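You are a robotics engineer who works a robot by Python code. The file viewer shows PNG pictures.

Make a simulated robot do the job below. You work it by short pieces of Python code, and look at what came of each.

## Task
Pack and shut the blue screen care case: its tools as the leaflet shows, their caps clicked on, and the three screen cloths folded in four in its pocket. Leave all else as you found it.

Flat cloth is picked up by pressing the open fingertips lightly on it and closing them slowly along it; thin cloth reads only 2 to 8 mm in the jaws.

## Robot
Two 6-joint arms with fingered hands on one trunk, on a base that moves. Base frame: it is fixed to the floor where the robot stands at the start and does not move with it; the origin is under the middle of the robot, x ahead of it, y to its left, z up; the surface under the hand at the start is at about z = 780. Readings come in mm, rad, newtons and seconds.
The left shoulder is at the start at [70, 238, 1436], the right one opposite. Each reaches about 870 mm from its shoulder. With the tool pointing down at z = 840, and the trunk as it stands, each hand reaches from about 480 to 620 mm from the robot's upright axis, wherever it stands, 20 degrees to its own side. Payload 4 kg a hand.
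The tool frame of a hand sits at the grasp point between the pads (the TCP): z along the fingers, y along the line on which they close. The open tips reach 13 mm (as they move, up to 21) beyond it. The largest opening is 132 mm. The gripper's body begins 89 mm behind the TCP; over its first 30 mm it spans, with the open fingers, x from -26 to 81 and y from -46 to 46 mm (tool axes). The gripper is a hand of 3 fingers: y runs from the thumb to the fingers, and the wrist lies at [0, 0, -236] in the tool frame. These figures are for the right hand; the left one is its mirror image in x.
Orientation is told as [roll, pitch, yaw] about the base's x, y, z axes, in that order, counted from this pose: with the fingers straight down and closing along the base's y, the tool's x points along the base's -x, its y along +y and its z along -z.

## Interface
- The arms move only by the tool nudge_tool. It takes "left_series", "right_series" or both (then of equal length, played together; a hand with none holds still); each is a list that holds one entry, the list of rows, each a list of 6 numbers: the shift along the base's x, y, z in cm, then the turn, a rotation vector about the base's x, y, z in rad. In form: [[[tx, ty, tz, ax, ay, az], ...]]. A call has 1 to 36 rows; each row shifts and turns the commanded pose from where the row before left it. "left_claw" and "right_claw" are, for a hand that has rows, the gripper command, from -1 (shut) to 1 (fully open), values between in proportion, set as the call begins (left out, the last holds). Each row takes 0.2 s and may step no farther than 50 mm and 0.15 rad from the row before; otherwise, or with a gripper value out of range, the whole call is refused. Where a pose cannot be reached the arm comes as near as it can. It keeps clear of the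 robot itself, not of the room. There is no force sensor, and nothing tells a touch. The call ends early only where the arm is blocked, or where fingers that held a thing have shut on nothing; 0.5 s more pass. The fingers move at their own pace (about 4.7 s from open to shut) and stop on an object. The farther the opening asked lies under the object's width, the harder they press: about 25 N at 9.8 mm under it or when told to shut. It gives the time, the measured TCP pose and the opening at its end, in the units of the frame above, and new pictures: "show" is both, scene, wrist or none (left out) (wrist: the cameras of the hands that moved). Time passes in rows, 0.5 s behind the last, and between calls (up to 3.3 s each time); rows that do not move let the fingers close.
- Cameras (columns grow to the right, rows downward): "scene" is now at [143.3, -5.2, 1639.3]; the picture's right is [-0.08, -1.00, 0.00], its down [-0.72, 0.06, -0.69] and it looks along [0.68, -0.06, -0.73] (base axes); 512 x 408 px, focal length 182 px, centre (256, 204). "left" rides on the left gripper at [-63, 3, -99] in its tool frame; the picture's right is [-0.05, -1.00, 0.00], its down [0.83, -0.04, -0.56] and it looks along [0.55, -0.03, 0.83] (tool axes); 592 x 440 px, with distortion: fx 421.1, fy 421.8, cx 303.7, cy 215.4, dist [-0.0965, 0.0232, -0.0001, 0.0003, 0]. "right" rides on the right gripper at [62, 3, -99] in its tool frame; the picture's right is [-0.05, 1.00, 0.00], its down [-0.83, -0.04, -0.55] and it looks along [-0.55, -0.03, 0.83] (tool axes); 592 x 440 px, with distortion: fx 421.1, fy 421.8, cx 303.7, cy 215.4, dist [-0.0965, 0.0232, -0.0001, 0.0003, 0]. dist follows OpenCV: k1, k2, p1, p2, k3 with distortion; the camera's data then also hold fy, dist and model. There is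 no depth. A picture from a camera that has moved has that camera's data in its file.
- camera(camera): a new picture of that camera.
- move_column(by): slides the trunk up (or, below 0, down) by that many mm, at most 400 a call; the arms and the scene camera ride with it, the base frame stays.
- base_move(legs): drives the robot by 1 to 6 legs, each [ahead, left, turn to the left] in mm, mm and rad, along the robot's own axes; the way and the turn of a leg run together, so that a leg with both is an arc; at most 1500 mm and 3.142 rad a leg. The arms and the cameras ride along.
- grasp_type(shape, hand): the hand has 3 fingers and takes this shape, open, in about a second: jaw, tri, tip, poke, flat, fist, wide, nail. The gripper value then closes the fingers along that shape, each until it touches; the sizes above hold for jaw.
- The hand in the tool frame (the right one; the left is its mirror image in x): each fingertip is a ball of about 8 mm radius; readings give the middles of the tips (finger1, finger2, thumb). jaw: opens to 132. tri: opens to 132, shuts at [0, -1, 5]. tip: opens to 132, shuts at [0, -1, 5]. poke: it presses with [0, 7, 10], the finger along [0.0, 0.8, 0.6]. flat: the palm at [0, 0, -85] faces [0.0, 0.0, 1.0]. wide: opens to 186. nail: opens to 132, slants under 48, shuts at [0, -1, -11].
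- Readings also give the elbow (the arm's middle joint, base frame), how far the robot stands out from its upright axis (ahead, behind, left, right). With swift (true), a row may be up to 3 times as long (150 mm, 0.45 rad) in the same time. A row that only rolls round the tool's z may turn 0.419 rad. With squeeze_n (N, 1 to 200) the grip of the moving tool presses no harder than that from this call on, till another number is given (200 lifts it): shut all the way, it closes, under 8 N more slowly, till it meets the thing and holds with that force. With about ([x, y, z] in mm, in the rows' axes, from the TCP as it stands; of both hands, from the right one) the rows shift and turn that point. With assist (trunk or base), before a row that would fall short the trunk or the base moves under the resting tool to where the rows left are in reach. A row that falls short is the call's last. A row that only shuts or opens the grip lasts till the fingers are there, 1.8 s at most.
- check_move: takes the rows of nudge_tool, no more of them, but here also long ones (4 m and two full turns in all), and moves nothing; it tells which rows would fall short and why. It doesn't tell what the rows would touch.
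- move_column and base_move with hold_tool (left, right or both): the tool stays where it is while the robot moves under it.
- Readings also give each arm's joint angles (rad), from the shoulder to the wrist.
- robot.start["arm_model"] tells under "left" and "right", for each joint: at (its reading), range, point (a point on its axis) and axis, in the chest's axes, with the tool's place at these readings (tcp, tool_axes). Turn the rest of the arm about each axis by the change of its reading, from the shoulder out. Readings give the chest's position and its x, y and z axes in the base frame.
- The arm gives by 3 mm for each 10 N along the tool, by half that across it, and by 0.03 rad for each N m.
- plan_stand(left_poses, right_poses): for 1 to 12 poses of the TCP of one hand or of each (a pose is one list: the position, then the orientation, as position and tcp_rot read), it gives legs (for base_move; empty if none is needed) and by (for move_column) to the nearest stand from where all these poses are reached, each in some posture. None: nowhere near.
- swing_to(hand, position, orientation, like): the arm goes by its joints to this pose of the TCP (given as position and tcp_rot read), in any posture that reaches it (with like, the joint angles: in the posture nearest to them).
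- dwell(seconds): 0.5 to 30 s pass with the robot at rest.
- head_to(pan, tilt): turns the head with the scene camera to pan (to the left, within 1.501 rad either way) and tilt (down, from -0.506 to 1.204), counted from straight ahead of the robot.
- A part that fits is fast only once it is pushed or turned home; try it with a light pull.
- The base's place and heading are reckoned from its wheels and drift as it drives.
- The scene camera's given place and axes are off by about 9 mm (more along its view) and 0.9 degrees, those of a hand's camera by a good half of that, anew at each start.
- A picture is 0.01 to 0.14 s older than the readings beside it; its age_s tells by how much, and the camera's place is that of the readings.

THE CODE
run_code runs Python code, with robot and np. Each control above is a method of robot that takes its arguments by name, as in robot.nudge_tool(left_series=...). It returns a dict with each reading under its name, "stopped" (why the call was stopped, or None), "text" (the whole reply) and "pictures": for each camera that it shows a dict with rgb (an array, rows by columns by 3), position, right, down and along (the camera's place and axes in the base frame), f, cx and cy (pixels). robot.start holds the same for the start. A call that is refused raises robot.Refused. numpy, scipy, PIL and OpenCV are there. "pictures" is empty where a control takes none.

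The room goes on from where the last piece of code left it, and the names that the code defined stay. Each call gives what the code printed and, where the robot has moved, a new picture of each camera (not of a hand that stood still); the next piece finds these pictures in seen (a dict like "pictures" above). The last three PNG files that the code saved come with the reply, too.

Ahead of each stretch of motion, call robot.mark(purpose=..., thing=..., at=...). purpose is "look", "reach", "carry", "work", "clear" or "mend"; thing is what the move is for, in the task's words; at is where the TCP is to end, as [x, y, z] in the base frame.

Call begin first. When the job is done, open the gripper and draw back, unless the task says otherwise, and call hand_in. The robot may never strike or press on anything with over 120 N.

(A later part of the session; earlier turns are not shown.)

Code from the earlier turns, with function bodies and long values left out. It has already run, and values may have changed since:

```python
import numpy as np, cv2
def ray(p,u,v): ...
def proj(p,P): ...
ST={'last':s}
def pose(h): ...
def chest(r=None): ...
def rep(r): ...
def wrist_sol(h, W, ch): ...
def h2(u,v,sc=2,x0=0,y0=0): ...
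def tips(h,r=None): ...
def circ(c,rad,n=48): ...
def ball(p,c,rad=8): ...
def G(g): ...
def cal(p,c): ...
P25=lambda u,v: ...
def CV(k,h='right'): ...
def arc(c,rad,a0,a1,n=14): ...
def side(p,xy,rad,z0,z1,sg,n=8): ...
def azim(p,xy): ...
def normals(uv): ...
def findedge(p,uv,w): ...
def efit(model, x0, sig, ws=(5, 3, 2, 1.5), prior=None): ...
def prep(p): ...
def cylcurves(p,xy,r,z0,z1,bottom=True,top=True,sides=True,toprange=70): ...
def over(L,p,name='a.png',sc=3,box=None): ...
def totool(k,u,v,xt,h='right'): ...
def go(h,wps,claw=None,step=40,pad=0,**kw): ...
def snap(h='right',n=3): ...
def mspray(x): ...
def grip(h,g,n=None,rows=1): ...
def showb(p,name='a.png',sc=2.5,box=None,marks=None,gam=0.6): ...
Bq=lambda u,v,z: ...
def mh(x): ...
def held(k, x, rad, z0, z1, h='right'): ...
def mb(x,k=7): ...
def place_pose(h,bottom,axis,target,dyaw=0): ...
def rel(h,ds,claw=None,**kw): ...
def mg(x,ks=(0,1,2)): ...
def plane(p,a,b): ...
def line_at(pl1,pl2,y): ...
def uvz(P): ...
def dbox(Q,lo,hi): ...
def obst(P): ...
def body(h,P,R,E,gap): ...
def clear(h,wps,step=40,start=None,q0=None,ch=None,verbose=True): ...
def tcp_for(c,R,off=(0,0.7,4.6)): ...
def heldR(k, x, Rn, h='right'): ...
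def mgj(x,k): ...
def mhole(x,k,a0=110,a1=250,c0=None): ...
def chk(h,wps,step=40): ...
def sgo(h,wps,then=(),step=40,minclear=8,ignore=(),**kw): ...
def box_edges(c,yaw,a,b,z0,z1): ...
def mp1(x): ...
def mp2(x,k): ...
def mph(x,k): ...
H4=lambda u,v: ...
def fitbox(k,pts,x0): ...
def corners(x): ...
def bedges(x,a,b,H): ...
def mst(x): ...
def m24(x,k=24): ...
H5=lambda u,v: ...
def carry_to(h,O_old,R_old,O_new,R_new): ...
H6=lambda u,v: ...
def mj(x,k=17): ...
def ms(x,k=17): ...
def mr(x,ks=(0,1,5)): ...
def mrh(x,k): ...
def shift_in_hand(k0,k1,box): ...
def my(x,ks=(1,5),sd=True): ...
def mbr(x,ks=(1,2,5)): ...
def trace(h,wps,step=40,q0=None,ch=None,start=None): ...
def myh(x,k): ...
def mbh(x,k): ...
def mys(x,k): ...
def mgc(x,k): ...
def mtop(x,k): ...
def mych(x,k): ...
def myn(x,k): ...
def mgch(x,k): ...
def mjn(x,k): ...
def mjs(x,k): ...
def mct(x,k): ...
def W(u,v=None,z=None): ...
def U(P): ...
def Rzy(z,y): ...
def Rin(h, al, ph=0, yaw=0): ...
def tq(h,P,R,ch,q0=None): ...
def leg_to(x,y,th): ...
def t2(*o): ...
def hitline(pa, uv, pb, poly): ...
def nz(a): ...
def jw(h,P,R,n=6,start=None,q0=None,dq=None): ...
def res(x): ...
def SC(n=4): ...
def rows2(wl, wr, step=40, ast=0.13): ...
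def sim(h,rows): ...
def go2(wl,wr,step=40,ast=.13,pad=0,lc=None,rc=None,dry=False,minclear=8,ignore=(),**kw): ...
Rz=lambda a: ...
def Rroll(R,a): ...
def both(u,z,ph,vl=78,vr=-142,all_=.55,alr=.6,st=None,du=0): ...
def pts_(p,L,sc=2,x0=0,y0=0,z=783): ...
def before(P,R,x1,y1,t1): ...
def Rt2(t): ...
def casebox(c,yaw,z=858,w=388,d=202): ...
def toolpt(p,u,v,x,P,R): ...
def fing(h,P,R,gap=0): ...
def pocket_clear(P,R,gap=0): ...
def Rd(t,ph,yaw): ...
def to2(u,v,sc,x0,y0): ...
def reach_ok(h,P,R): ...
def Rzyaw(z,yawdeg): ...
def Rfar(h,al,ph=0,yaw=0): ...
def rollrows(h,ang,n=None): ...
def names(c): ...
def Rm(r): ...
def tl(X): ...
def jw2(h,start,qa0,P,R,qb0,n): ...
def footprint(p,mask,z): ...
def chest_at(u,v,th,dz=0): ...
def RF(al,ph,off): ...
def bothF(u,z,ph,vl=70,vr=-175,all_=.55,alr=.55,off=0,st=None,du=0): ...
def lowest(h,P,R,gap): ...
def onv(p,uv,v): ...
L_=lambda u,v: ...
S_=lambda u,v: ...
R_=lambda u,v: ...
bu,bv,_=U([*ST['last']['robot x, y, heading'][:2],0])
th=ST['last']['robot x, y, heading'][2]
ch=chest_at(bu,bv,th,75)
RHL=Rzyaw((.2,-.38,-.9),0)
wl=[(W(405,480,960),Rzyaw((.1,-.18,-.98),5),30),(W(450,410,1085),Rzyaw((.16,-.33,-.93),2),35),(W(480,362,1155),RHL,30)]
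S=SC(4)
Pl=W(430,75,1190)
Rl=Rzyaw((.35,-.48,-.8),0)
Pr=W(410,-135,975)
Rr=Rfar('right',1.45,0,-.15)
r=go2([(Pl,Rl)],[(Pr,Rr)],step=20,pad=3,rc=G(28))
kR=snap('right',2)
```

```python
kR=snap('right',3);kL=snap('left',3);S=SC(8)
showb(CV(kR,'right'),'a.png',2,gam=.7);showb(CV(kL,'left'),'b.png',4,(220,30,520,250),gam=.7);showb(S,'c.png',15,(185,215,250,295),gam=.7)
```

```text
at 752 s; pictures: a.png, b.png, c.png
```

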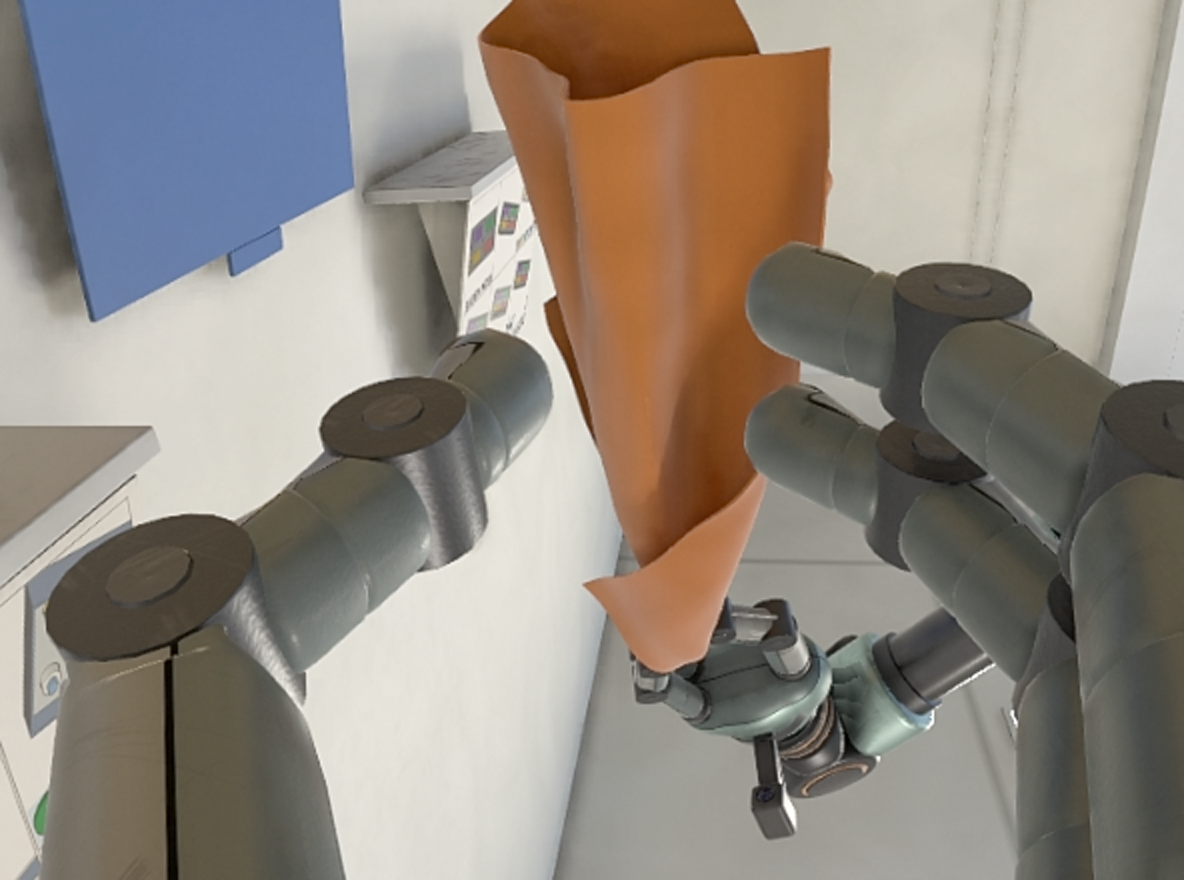

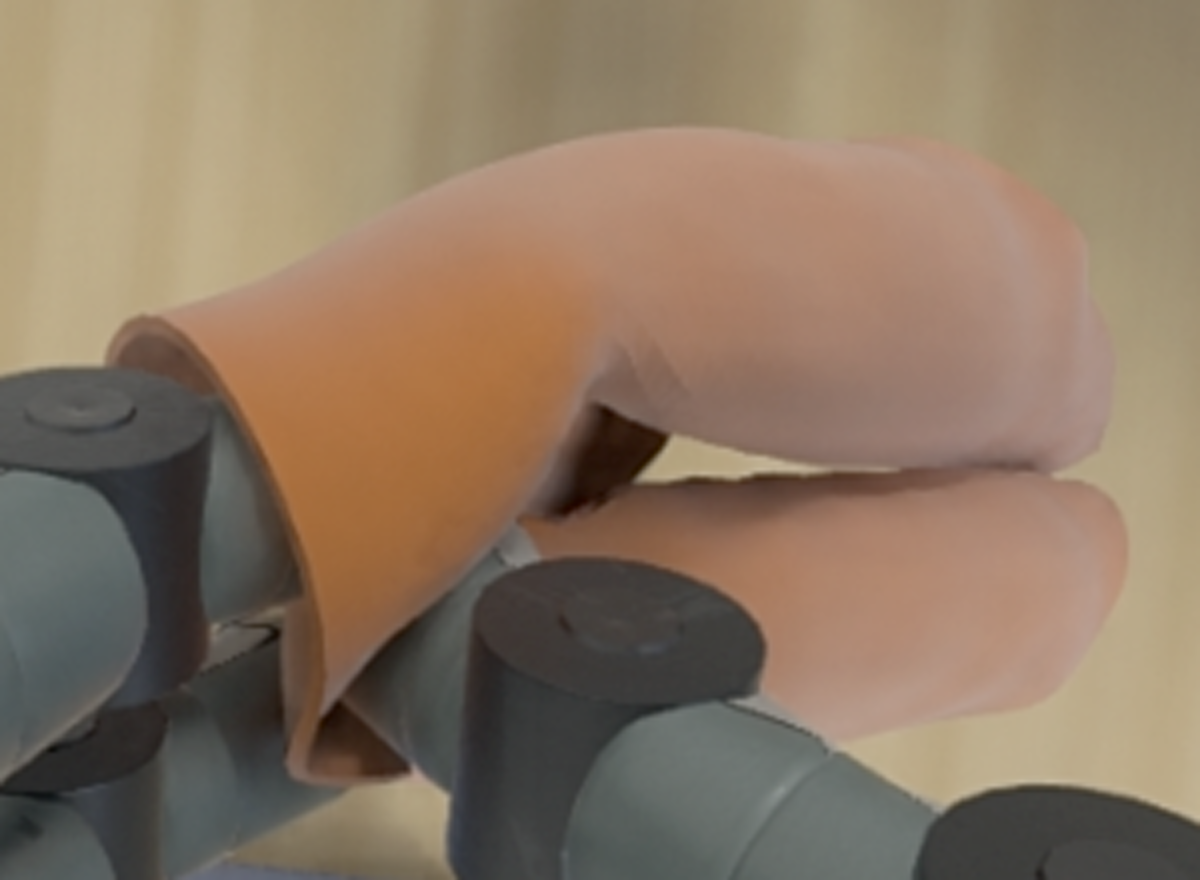

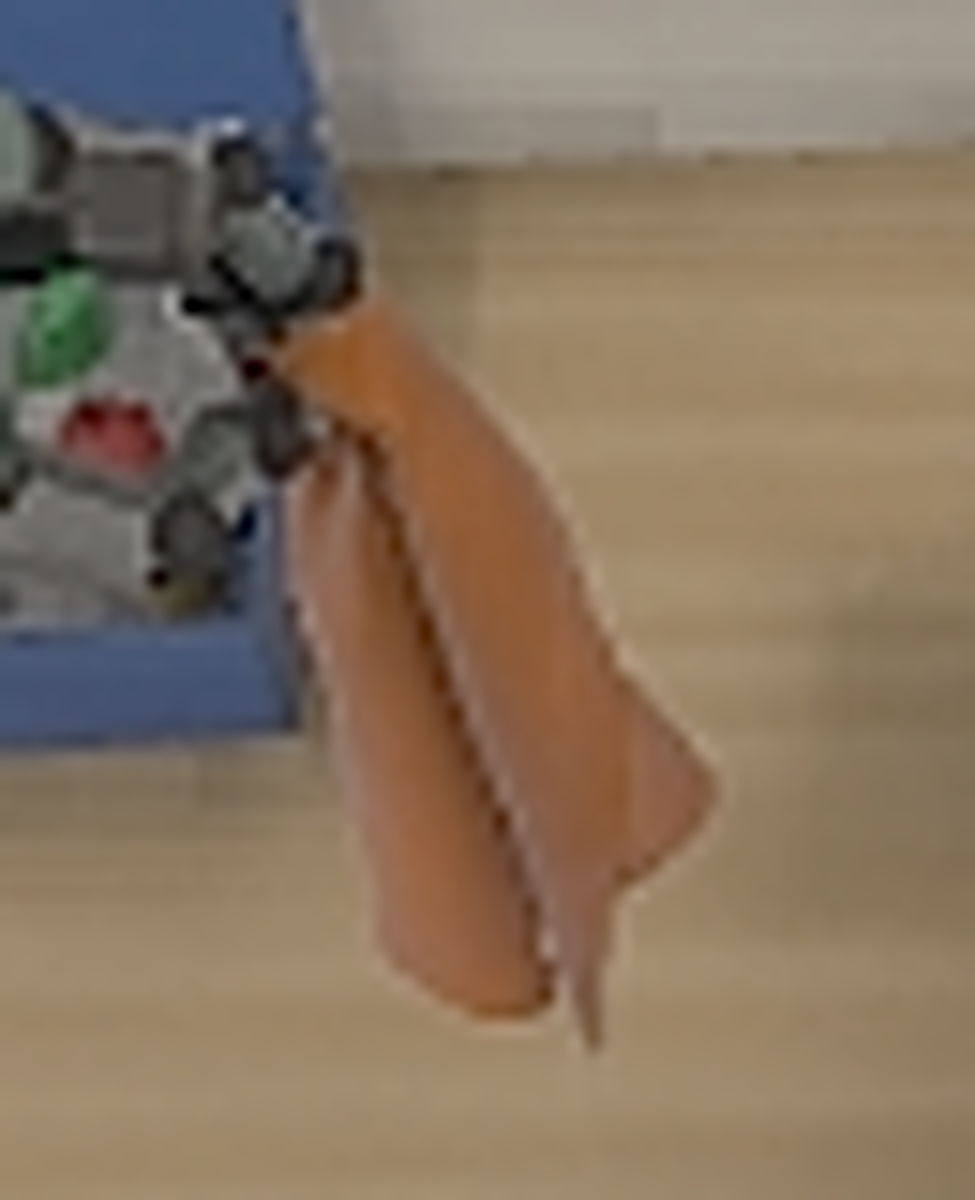

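```python
pR=CV(kR,'right');S_=lambda u,v:to2(u,v,15,185,215)
print('D',t2((kR,830,47),(S,*S_(595,1052))))
print('lobe',t2((kR,570,99),(S,*S_(718,790))))
poly=[S_(*p) for p in [(595,1052),(605,960),(612,900),(660,865),(718,790)]]
for uv in [(780,53),(730,55),(680,66),(630,90)]: print(hitline(pR,uv,S,poly))
print(U(pose('left')[0]))
```

```text
D (array([372.7,  35.9, 939.3]), [2.5, 2.5])
lobe (array([443.8,   3. , 947.2]), [0.9, 0.9])
(array([385.2,  35.5, 939.6]), np.float64(0.0))
(array([400.3,  34.6, 939.5]), np.float64(0.1))
(array([415.5,  32.8, 942. ]), np.float64(0.0))
(array([428.9,  14.3, 946.8]), np.float64(0.1))
[ 428.3   72.3 1190.7]
at 752 s; pictures: none, as the robot has not moved
```

```python
Pl=W(388,62,1198);Rl=Rzyaw((.35,-.5,-.79),82)
Rq=Rfar('right',1.38,0,-.12);Pr=W(405,-85,968)
print(tq('left',Pl,Rl,chest(),[.05,-.05,0,2.37,.5,-1.95,1.5]),tq('right',W(418,5,952),Rq,chest(),ST['last']['right_joint angles']))
robot.mark(purpose='work',thing='orange screen cloth (turn corner to the right hand)',at=Pl.tolist())
r=go2([(Pl,Rl)],[(Pr,Rq)],ast=.13,pad=4)
kR=snap('right',2);showb(CV(kR,'right'),'b.png',2,gam=.6)
```

```text
([0.08, -0.01, 2.32, 0.56, -1.93, 1.87], np.float64(0.0)) ([0.33, -0.12, 0.65, 1.4, -1.27, 2.58], np.float64(0.0))
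left rows 17 err 0.0 q [0.08, -0.01, 2.32, 0.56, -1.93, 1.87] q1min -0.01 {}
right rows 17 err 0.0 q [0.2, 0.04, 0.91, 1.48, -1.4, 2.7] q1min 0.04 {}
hands apart 295 
left [391.2, 31.6, 1198.5] [-0.553, -0.37, 0.0] gap 0.0 | right [397.1, -117.3, 967.4] [0.01, -1.381, 1.36] gap 28.8 | t 755.0 stopped None
at 756 s; pictures: scene, right, left, b.png
```

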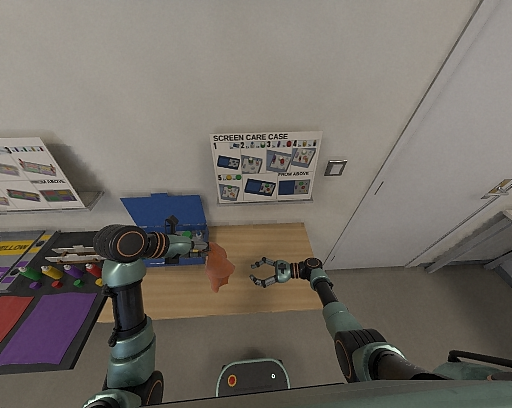

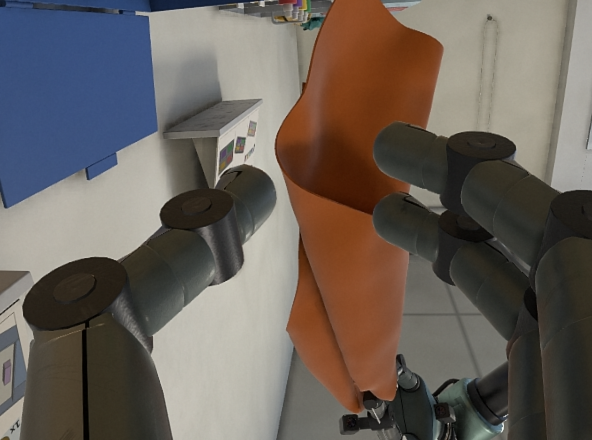

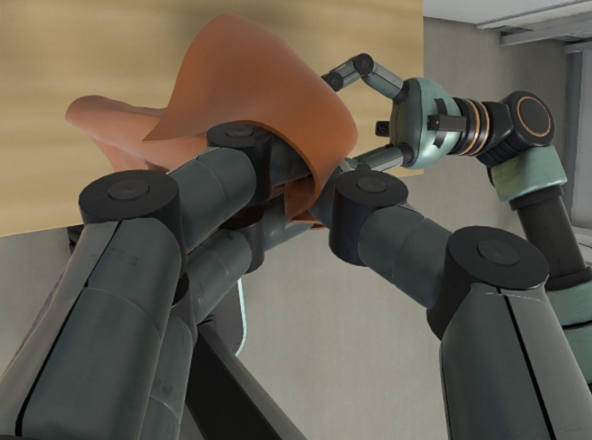

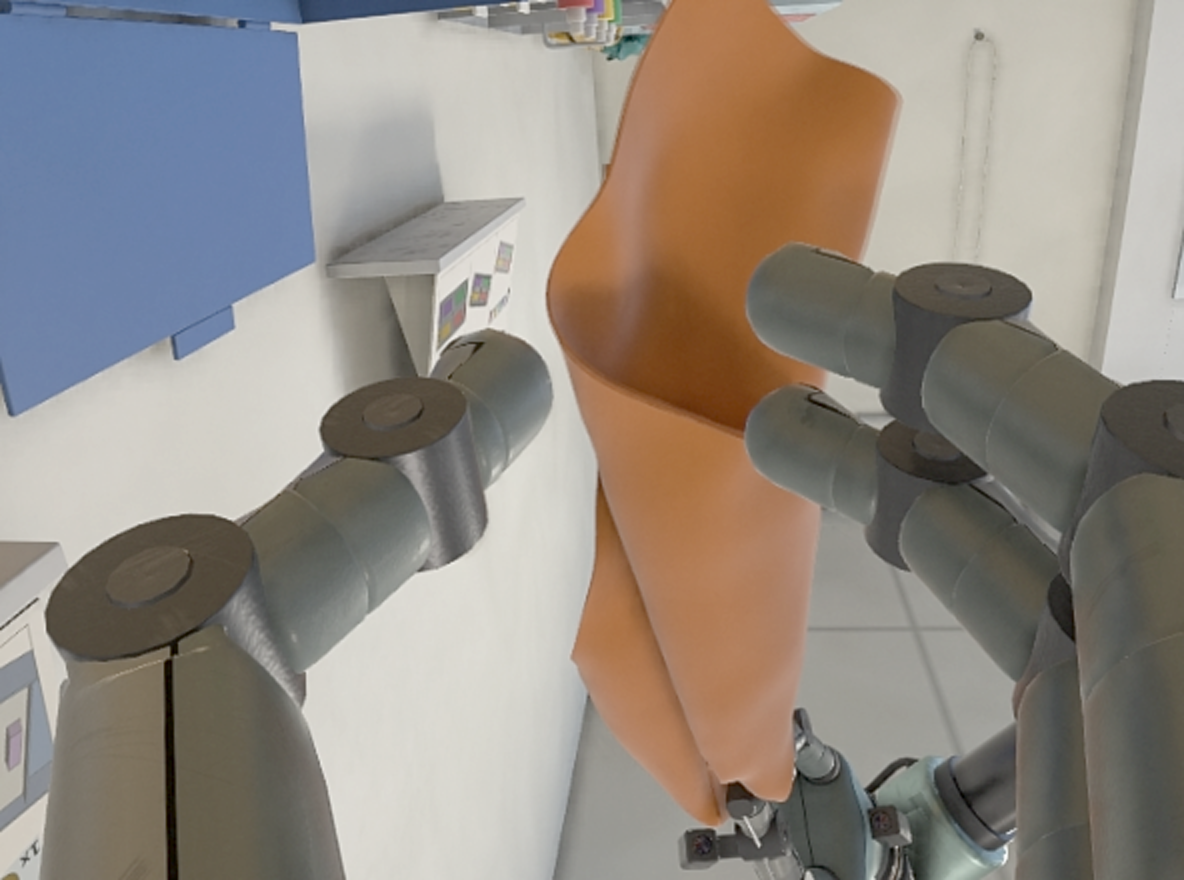

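```python
kR=snap('right',3);kL=snap('left',3);S=SC(8)
showb(CV(kR,'right'),'a.png',2,gam=.7);showb(CV(kL,'left'),'b.png',3,(40,0,440,260),gam=.7);showb(S,'c.png',15,(190,225,265,305),gam=.7)
```

```text
at 757 s; pictures: a.png, b.png, c.png
```

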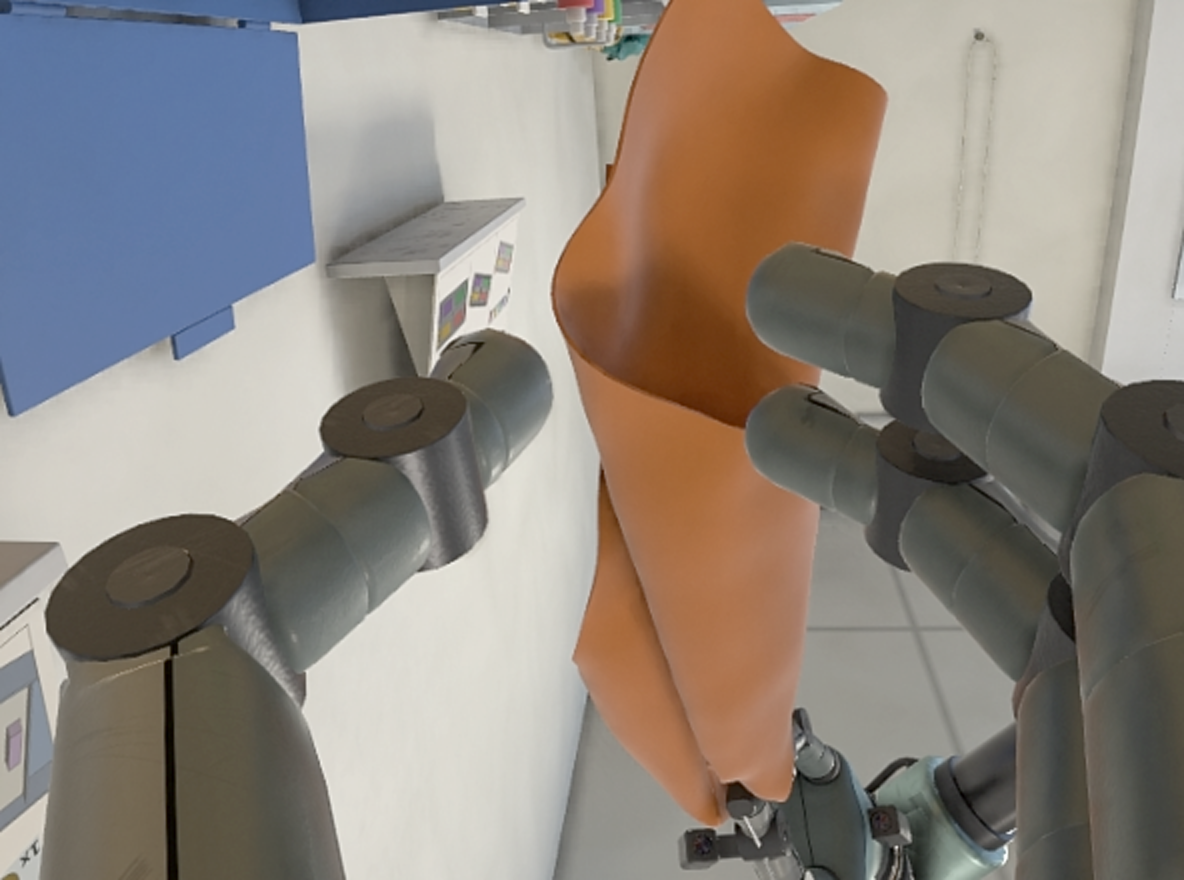

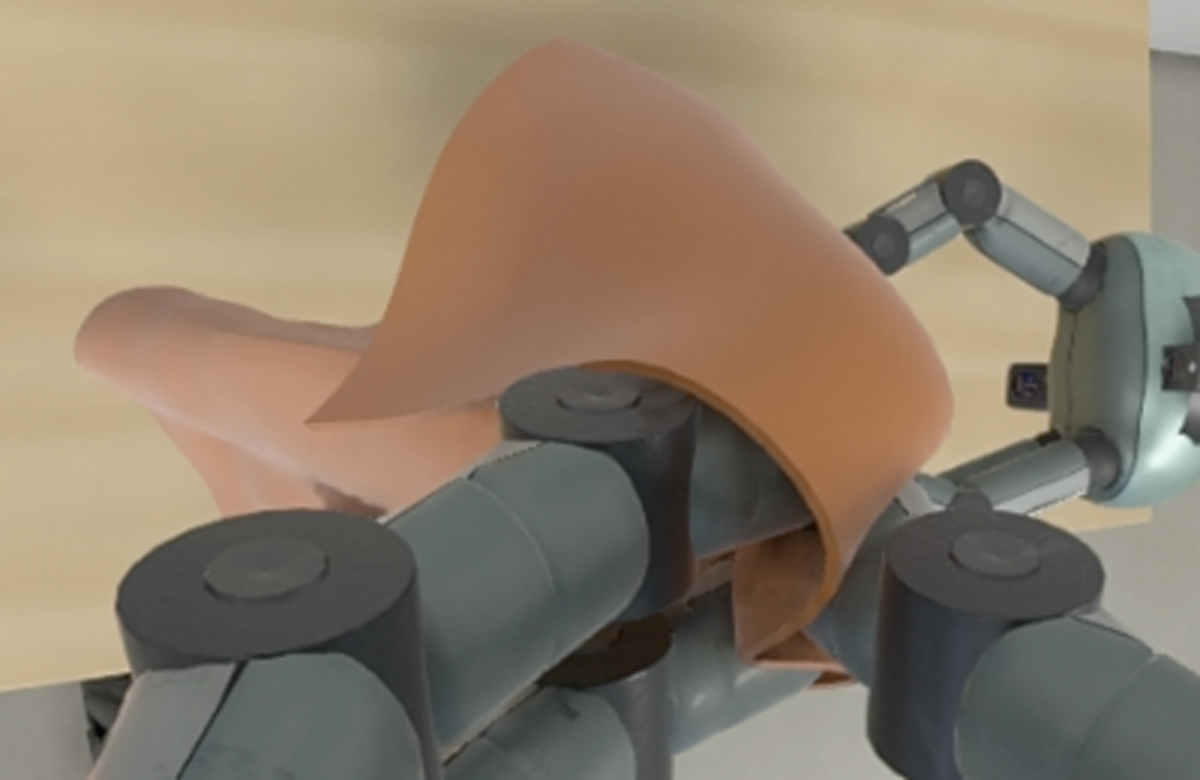

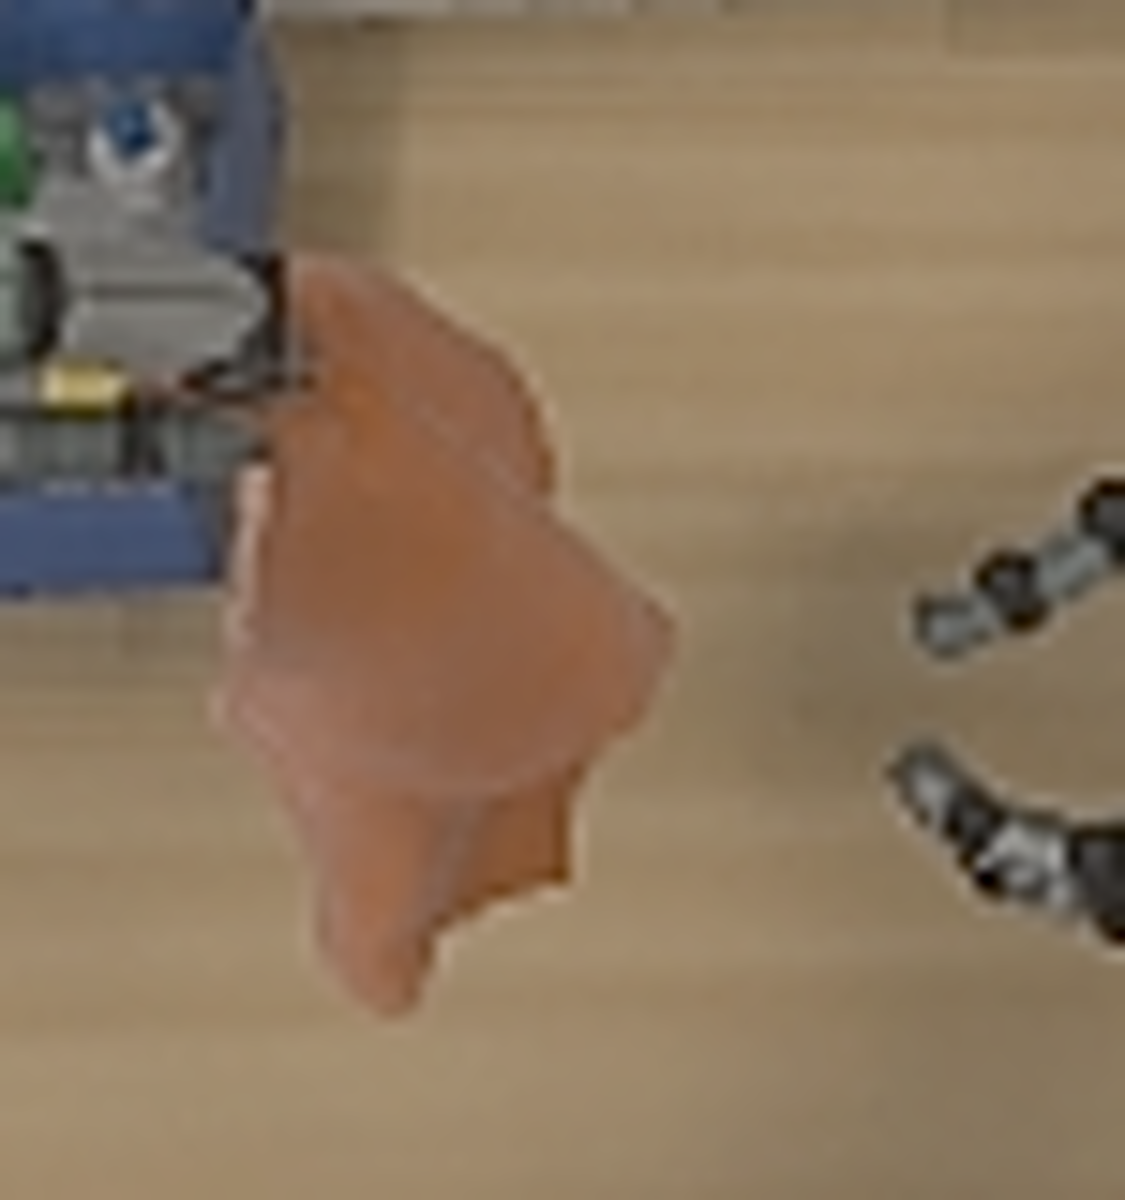

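```python
pR=CV(kR,'right');S_=lambda u,v:to2(u,v,15,190,225)
print('lobe',t2((kR,887,95),(S,*S_(400,1020))),'side',t2((kR,553,290),(S,*S_(672,635))))
poly=[S_(*p) for p in [(570,882),(500,900),(440,935),(420,990)]]
for uv in [(765,0),(790,35),(830,62),(865,75)]: print('hem',hitline(pR,uv,S,poly))
poly=[S_(*p) for p in [(570,882),(572,820),(580,775),(610,740)]]
for uv in [(670,0),(645,50),(625,110),(612,175),(580,230)]: print('side',hitline(pR,uv,S,poly))
o,d=ray(S,*h2(*S_(570,882),2,0,0))
for z in (900,890,880,870,860): 
    X=o+d*(z-o[2])/d[2];print(U(X).round(),((proj(pR,X)[0]+.5)*2).round(),round(np.linalg.norm(X-pose('left')[0])))
```

```text
lobe (array([348.3,  67.2, 933.7]), [1.0, 1.0]) side (array([433.4,  -7. , 970. ]), [0.6, 0.6])
hem (array([382.5,  58.2, 907.1]), np.float64(0.0))
hem (array([375.5,  61.4, 916.2]), np.float64(0.1))
hem (array([364.2,  63.1, 923.8]), np.float64(0.0))
hem (array([354.5,  62.4, 927.6]), np.float64(2.2))
side (array([406.5,  26.7, 908. ]), np.float64(0.1))
side (array([412.8,  24.3, 919. ]), np.float64(0.0))
side (array([417.6,  16.7, 932.4]), np.float64(0.0))
side (array([421. ,  11.6, 947. ]), np.float64(3.1))
side (array([429.2,   8.4, 959.3]), np.float64(9.6))
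[395.  28. 900.] [720. -38.] 301
[398.  29. 890.] [703. -83.] 311
[402.  30. 880.] [ 685. -127.] 321
[406.  31. 870.] [ 667. -172.] 331
[410.  33. 860.] [ 649. -217.] 341
at 757 s; pictures: none, as the robot has not moved
```

```python
Pl=W(392,50,1200);Rl=Rzyaw((.35,-.52,-.78),52)
Rq=Rfar('right',1.28,0,0);Pt=W(385,22,908);Pr=W(385,-50,925)
print(tq('left',Pl,Rl,chest(),[.05,-.05,0,2.37,.5,-1.95,1.5]),tq('right',Pt,Rq,chest(),ST['last']['right_joint angles']),reach_ok('right',Pt,Rq))
robot.mark(purpose='reach',thing='orange screen cloth corner',at=Pt.tolist())
r=go2([(Pl,Rl)],[(Pr,Rq)],ast=.08,step=14,pad=4)
kR=snap('right',2);showb(CV(kR,'right'),'b.png',2,gam=.6)
```

```text
([0.09, -0.07, 2.31, 0.52, -1.94, 1.29], np.float64(0.0)) ([0.48, -0.14, 0.28, 1.32, -1.23, 2.39], np.float64(0.0)) True
left rows 11 err 0.0 q [0.09, -0.07, 2.31, 0.52, -1.94, 1.29] q1min -0.07 {}
right rows 11 err 0.0 q [0.29, -0.03, 0.7, 1.3, -1.39, 2.59] q1min -0.03 {}
hands apart 290 
left [394.8, 18.0, 1199.7] [-0.304, -0.611, -0.564] gap 0.0 | right [379.4, -80.5, 925.0] [-0.021, -1.283, 1.504] gap 28.8 | t 758.8 stopped None
at 759 s; pictures: scene, right, left, b.png
```

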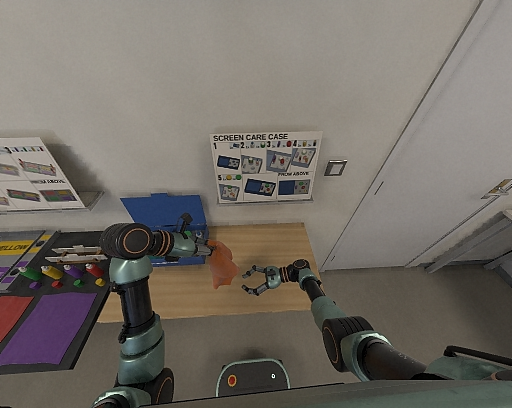

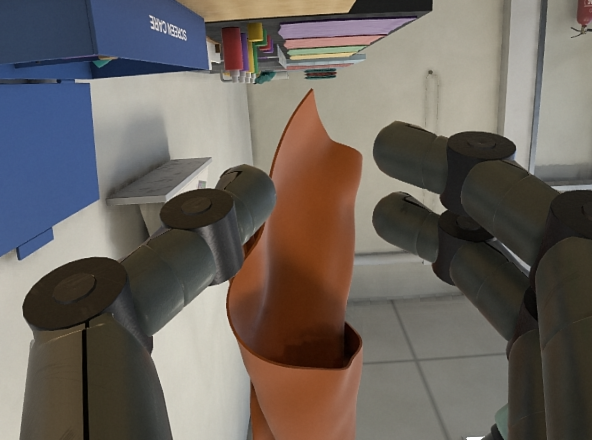

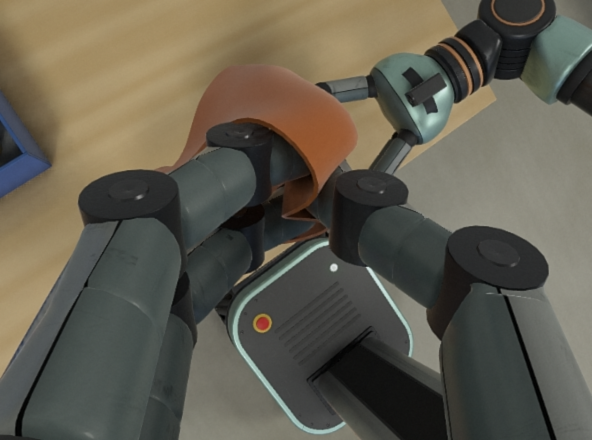

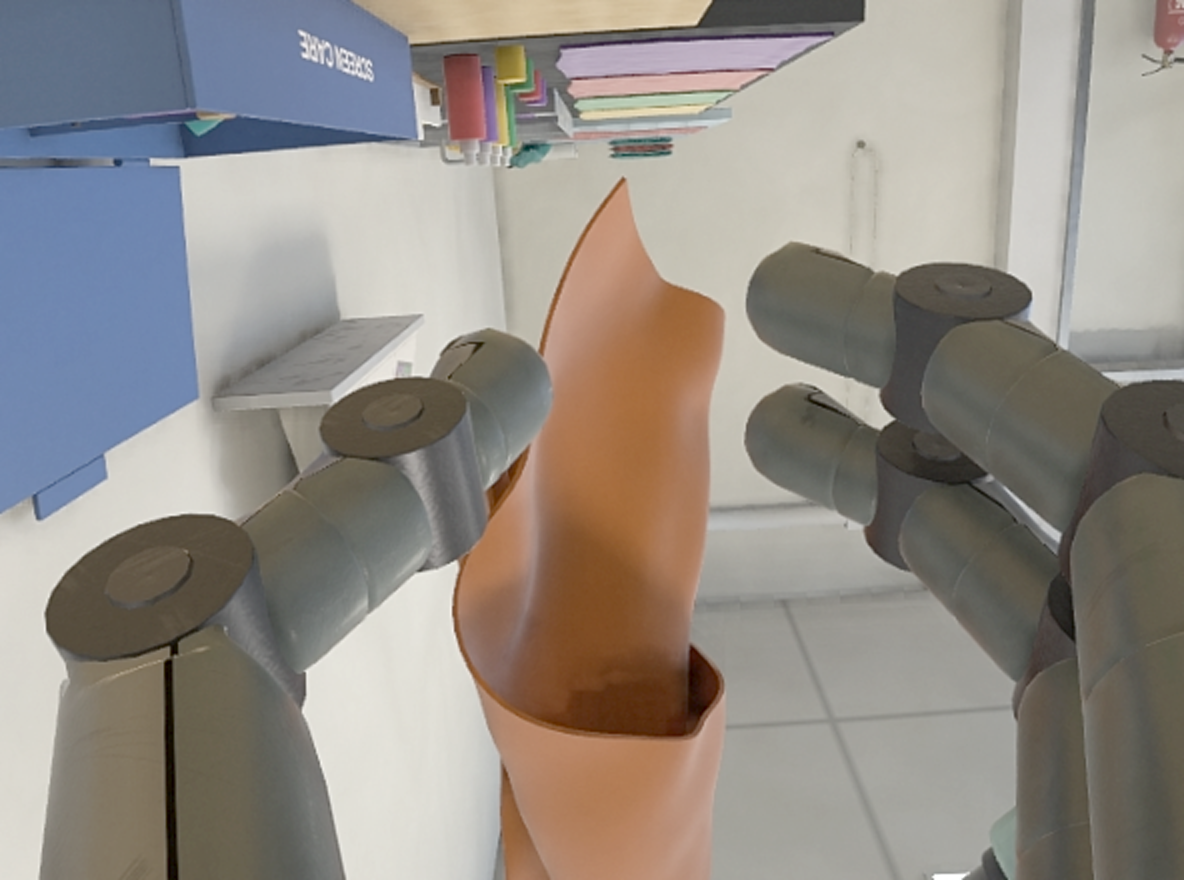

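```python
kR=snap('right',3);S=SC(8)
showb(CV(kR,'right'),'a.png',2,gam=.7);showb(S,'c.png',18,(200,240,262,305),gam=.7)
```

```text
at 759 s; pictures: a.png, c.png
```

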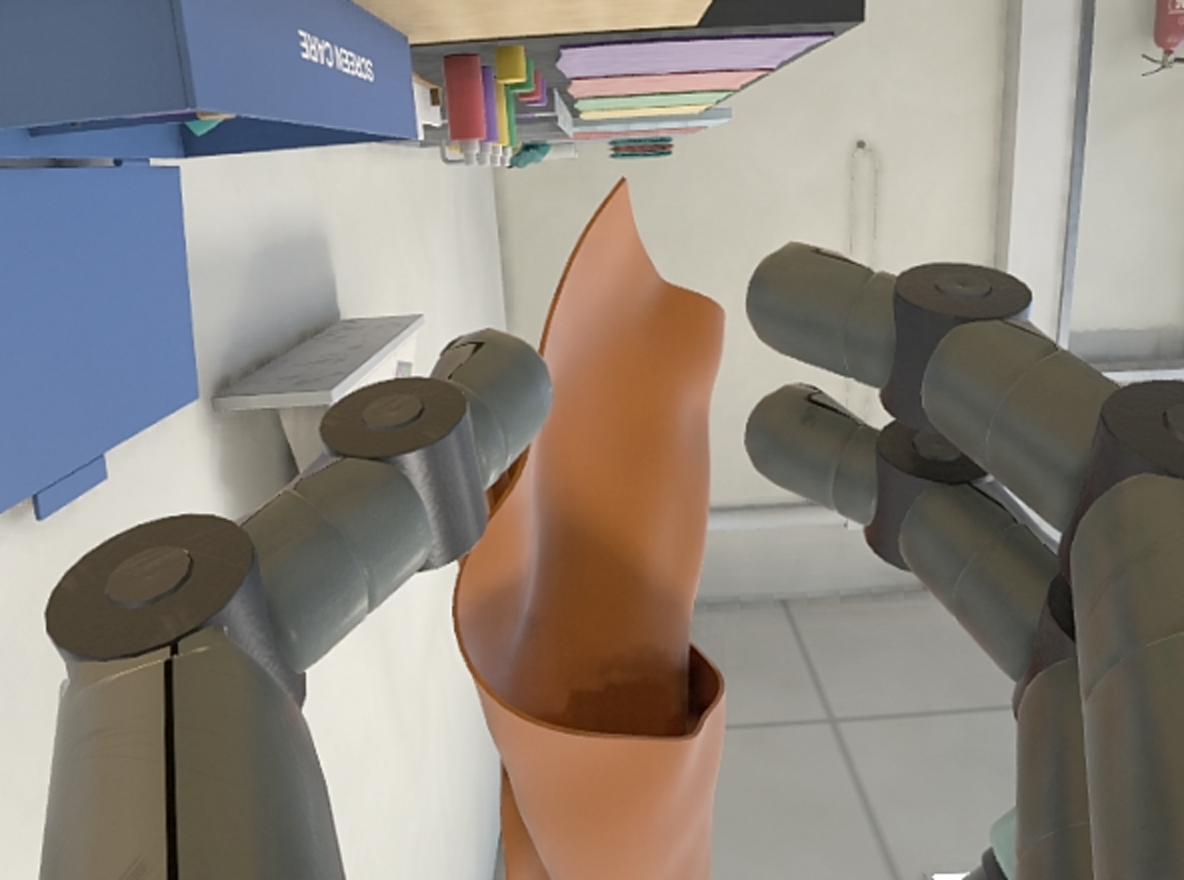

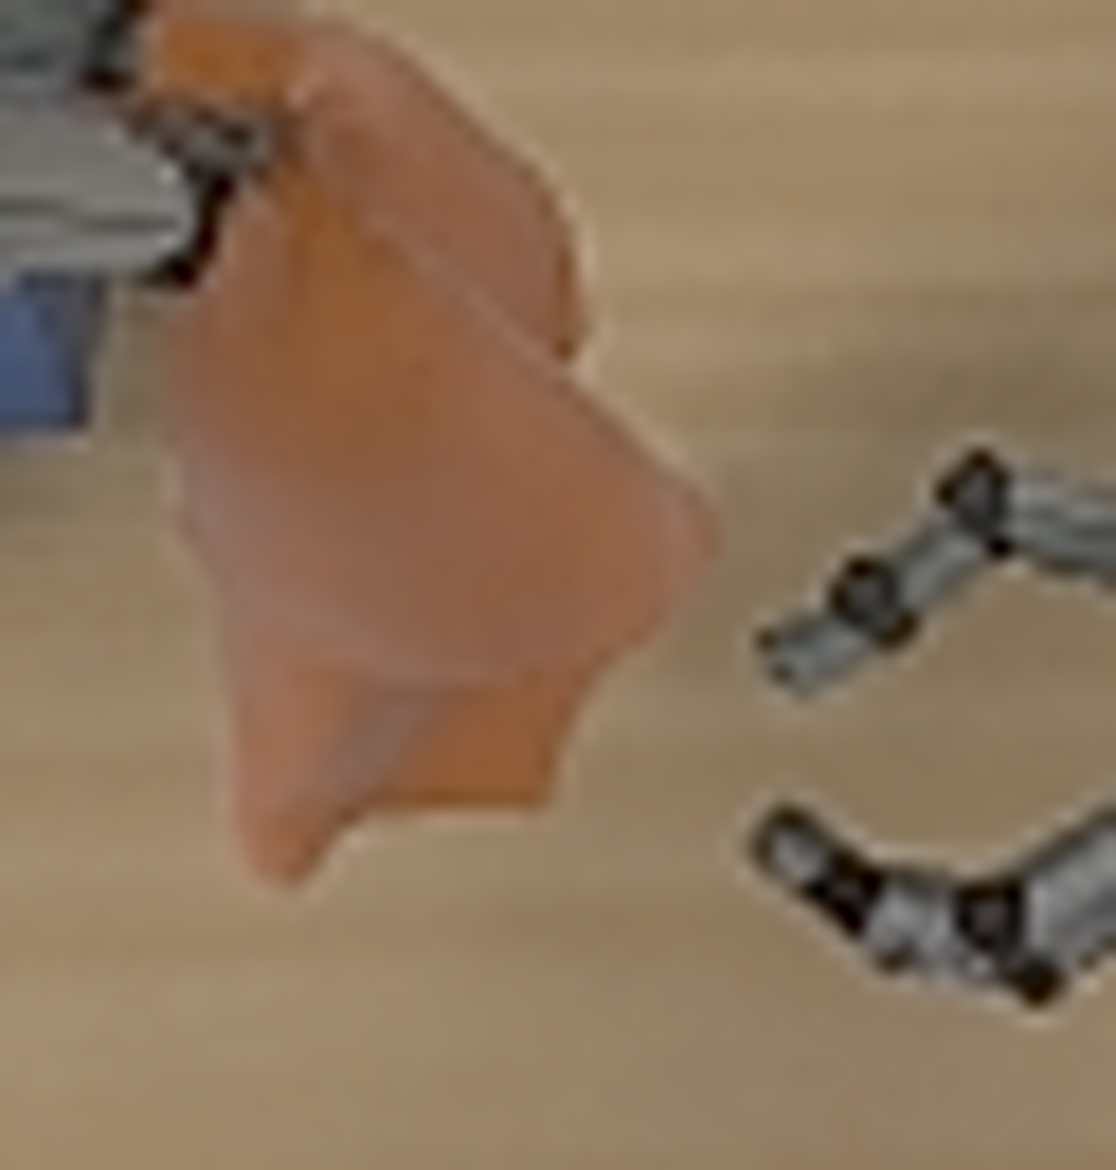

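```python
pR=CV(kR,'right');S_=lambda u,v:to2(u,v,18,200,240)
E,e=t2((kR,624,178),(S,*S_(548,807)));print('E',E,e)
poly=[S_(*p) for p in [(548,807),(450,805),(365,815),(330,850),(290,885)]]
H=[hitline(pR,uv,S,poly)[0] for uv in [(634,220),(650,260),(665,281)]]
poly=[S_(*p) for p in [(548,807),(560,740),(585,690),(620,650)]]
Sd=[hitline(pR,uv,S,poly)[0] for uv in [(595,215),(570,260),(548,320)]]
print(H,Sd)
a=H[1]-E;a/=np.linalg.norm(a);b=Sd[1]-E;b/=np.linalg.norm(b);nn=np.cross(a,b);nn/=np.linalg.norm(nn);print(a,b,nn,np.degrees(np.arccos(a@b)))
Pp=E+11.5*a+11.5*b
for al,ph,yaw in [(1.28,0,0),(1.2,0,.15),(1.15,-.1,.2)]:
    Rq=Rfar('right',al,ph,yaw);Pq=W(*Pp)-4.5*Rq[:,2]
    print(al,ph,yaw,Pp.round(),tq('right',Pq,Rq,chest(),ST['last']['right_joint angles']),reach_ok('right',Pq,Rq),[tl(x).tolist() for x in [E]+H+Sd])
```

```text
E [388.6  17.6 896.6] [2.1, 2.1]
[array([384.3,  63.7, 907.2]), array([380.6,  61.6, 917.6]), array([376.7,  62.5, 923.5])] [array([393.,  16., 903.]), array([398.7,  13.6, 911.8]), array([403.7,   8.3, 923.3])]
[-0.2  0.9  0.4] [ 0.5 -0.2  0.8] [ 0.8  0.4 -0.4] 86.12375827007966
1.28 0 0 [393.  25. 911.] ([0.54, -0.14, 0.19, 1.34, -1.22, 2.35], np.float64(0.3)) True [[15.9, 4.4, 1.1], [-7.5, 8.7, 42.3], [-16.9, 12.4, 37.3], [-22.8, 16.3, 36.4], [10.2, -0.0, -2.2], [2.5, -5.7, -7.1], [-7.0, -10.7, -15.4]]
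1.2 0 0.15 [393.  25. 911.] ([0.6, -0.15, 0.19, 1.16, -1.25, 2.42], np.float64(5.5)) False [[15.8, 5.5, 3.1], [-10.8, 2.8, 42.3], [-19.9, 6.8, 37.2], [-26.0, 10.5, 36.4], [10.7, 1.4, -1.3], [3.6, -3.9, -7.5], [-4.9, -8.1, -17.3]]
1.15 -0.1 0.2 [393.  25. 911.] ([0.63, -0.17, 0.19, 1.05, -1.28, 2.56], np.float64(9.6)) False [[16.2, 4.4, 4.4], [-12.7, 0.5, 41.9], [-21.2, 5.6, 36.6], [-26.9, 9.8, 35.9], [11.0, 1.0, -0.6], [4.0, -3.2, -7.6], [-4.3, -5.9, -18.1]]
at 759 s; pictures: scene
```

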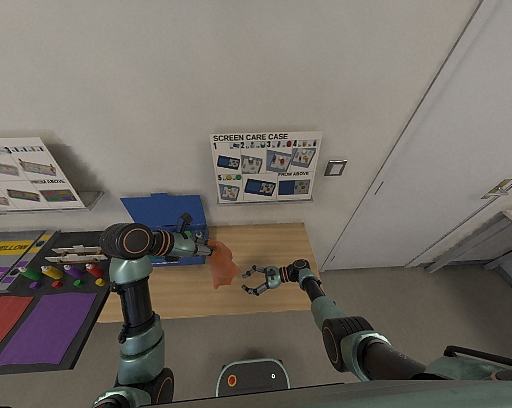

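```python
PL,RL=pose('left');d=np.array([-14,-8,5.])
Rq=Rfar('right',1.25,0,.05);Pp=np.array([393,26,911.])+d;Pq=W(*Pp)-4.5*Rq[:,2]
print(tq('left',PL+W(*d),RL,chest(),ST['last']['left_joint angles']),reach_ok('left',PL+W(*d),RL),tq('right',Pq,Rq,chest(),ST['last']['right_joint angles']),reach_ok('right',Pq,Rq))
r=go2([(PL+W(*d),RL,5),None],[(Pq-35*Rq[:,2],Rq),(Pq,Rq,12)],pad=1)
kR=snap('right',1);showb(CV(kR,'right'),'a.png',2,gam=.7)
```

```text
([0.06, -0.14, 2.36, 0.46, -1.99, 1.25], np.float64(0.0)) True ([0.36, -0.14, 0.56, 1.2, -1.31, 2.55], np.float64(0.0)) True
left rows 11 err 0.0 q [0.06, -0.14, 2.36, 0.46, -1.99, 1.25] q1min -0.14 {}
right rows 11 err 0.0 q [0.36, -0.14, 0.56, 1.2, -1.31, 2.55] q1min -0.14 {}
hands apart 233 
left [380.0, 11.5, 1204.6] [-0.305, -0.613, -0.564] gap 0.0 | right [378.4, -17.1, 917.2] [0.01, -1.25, 1.536] gap 28.8 | t 761.7 stopped None
at 762 s; pictures: scene, right, left, a.png
```

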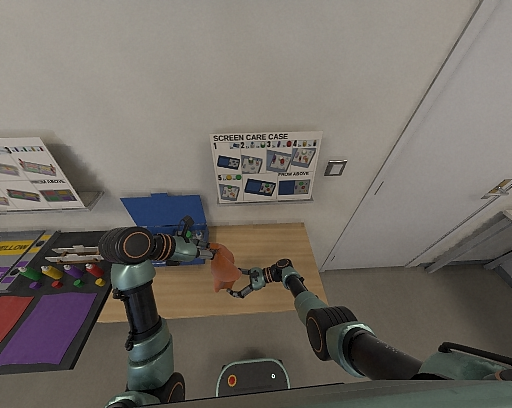

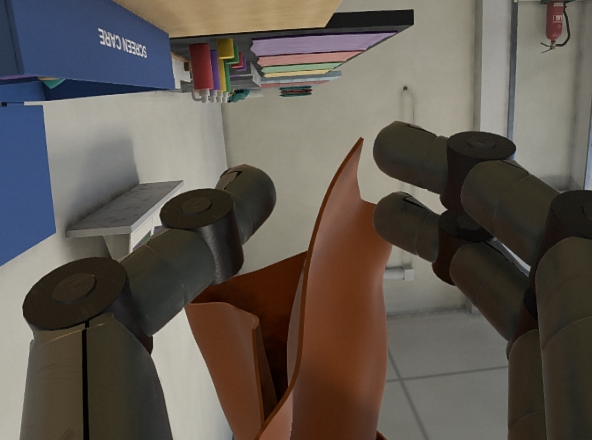

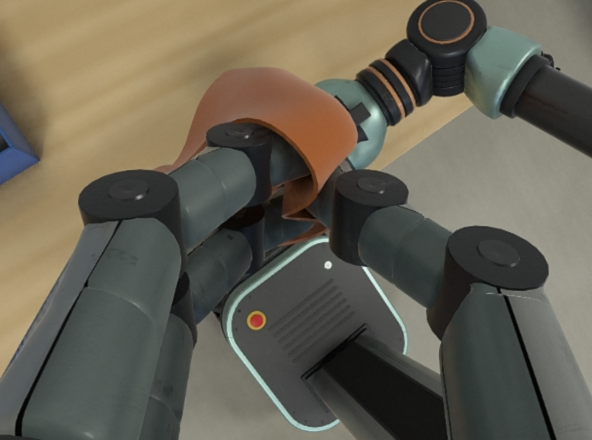

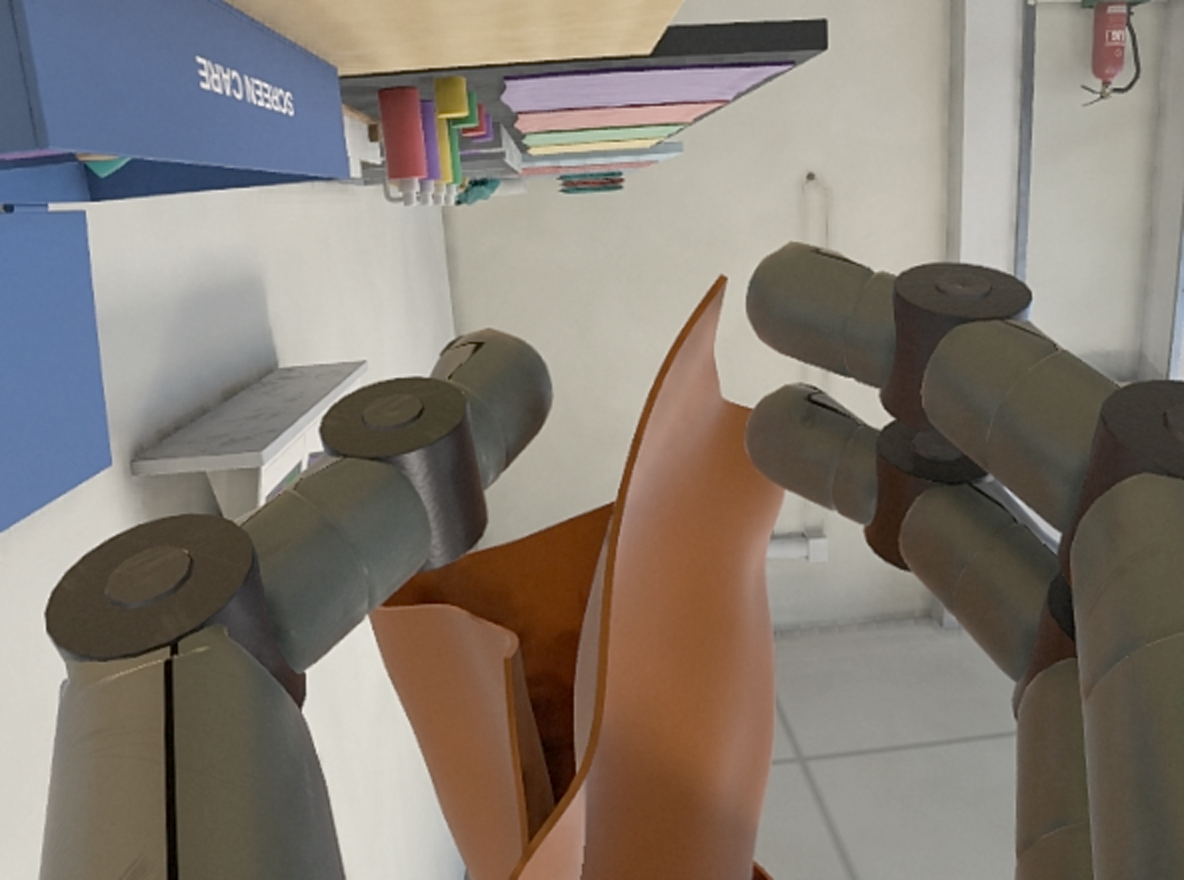

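```python
kR2=snap('right',3);p2=CV(kR2,'right');p1=dict(pR);p1['position']=np.array(pR['position'])+(pose('left')[0]-PL)
Pq,Rq=pose('right')
E2,e=t2((p1,624,178),(p2,724,276));print(E2,e,tl(E2))
poly=[(724,276),(690,322),(660,372),(635,450),(615,520),(605,620),(598,720)]
for uv in [(595,215),(570,260),(548,320)]:
    X,e=hitline(p1,uv,p2,poly);print(tl(X),e)
X,e=t2((p1,665,281),(p2,723,398));print('hem',tl(X),e)
showb(p2,'a.png',2,gam=.7)
```

```text
[372.1  -7.  899.8] [0.9, 0.9] [ 22.9   7.5 -13.7]
[ 16.8   1.6 -18.3] 0.3
[ 12.5  -2.7 -28.7] 0.1
[  7.   -6.  -41.1] 0.0
hem [-22.4  14.1  34.4] [0.5, 0.5]
at 762 s; pictures: a.png
```

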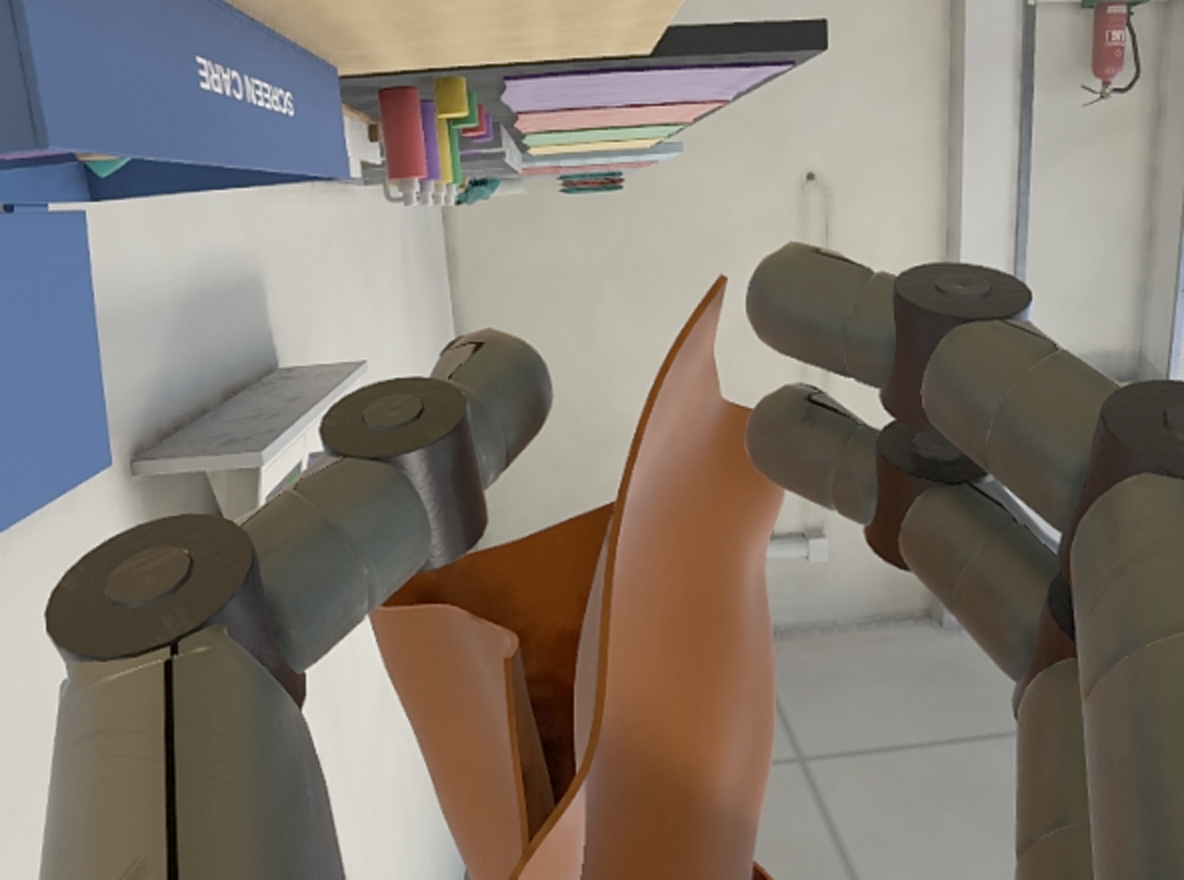

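```python
S=SC(12)
for X in [E+d,E2]+list(U(tips('right'))): print(np.round(X),((proj(S,W(*X))[0]-[212,270]+.5)*24).round())
showb(S,'c.png',24,(212,270,256,305),gam=.7)
```

```text
[375.  10. 902.] [486. 437.]
[372.  -7. 900.] [582. 448.]
[357.  13. 904.] [465. 539.]
[356.  21. 927.] [402. 501.]
[402.  18. 916.] [432. 254.]
at 762 s; pictures: c.png
```

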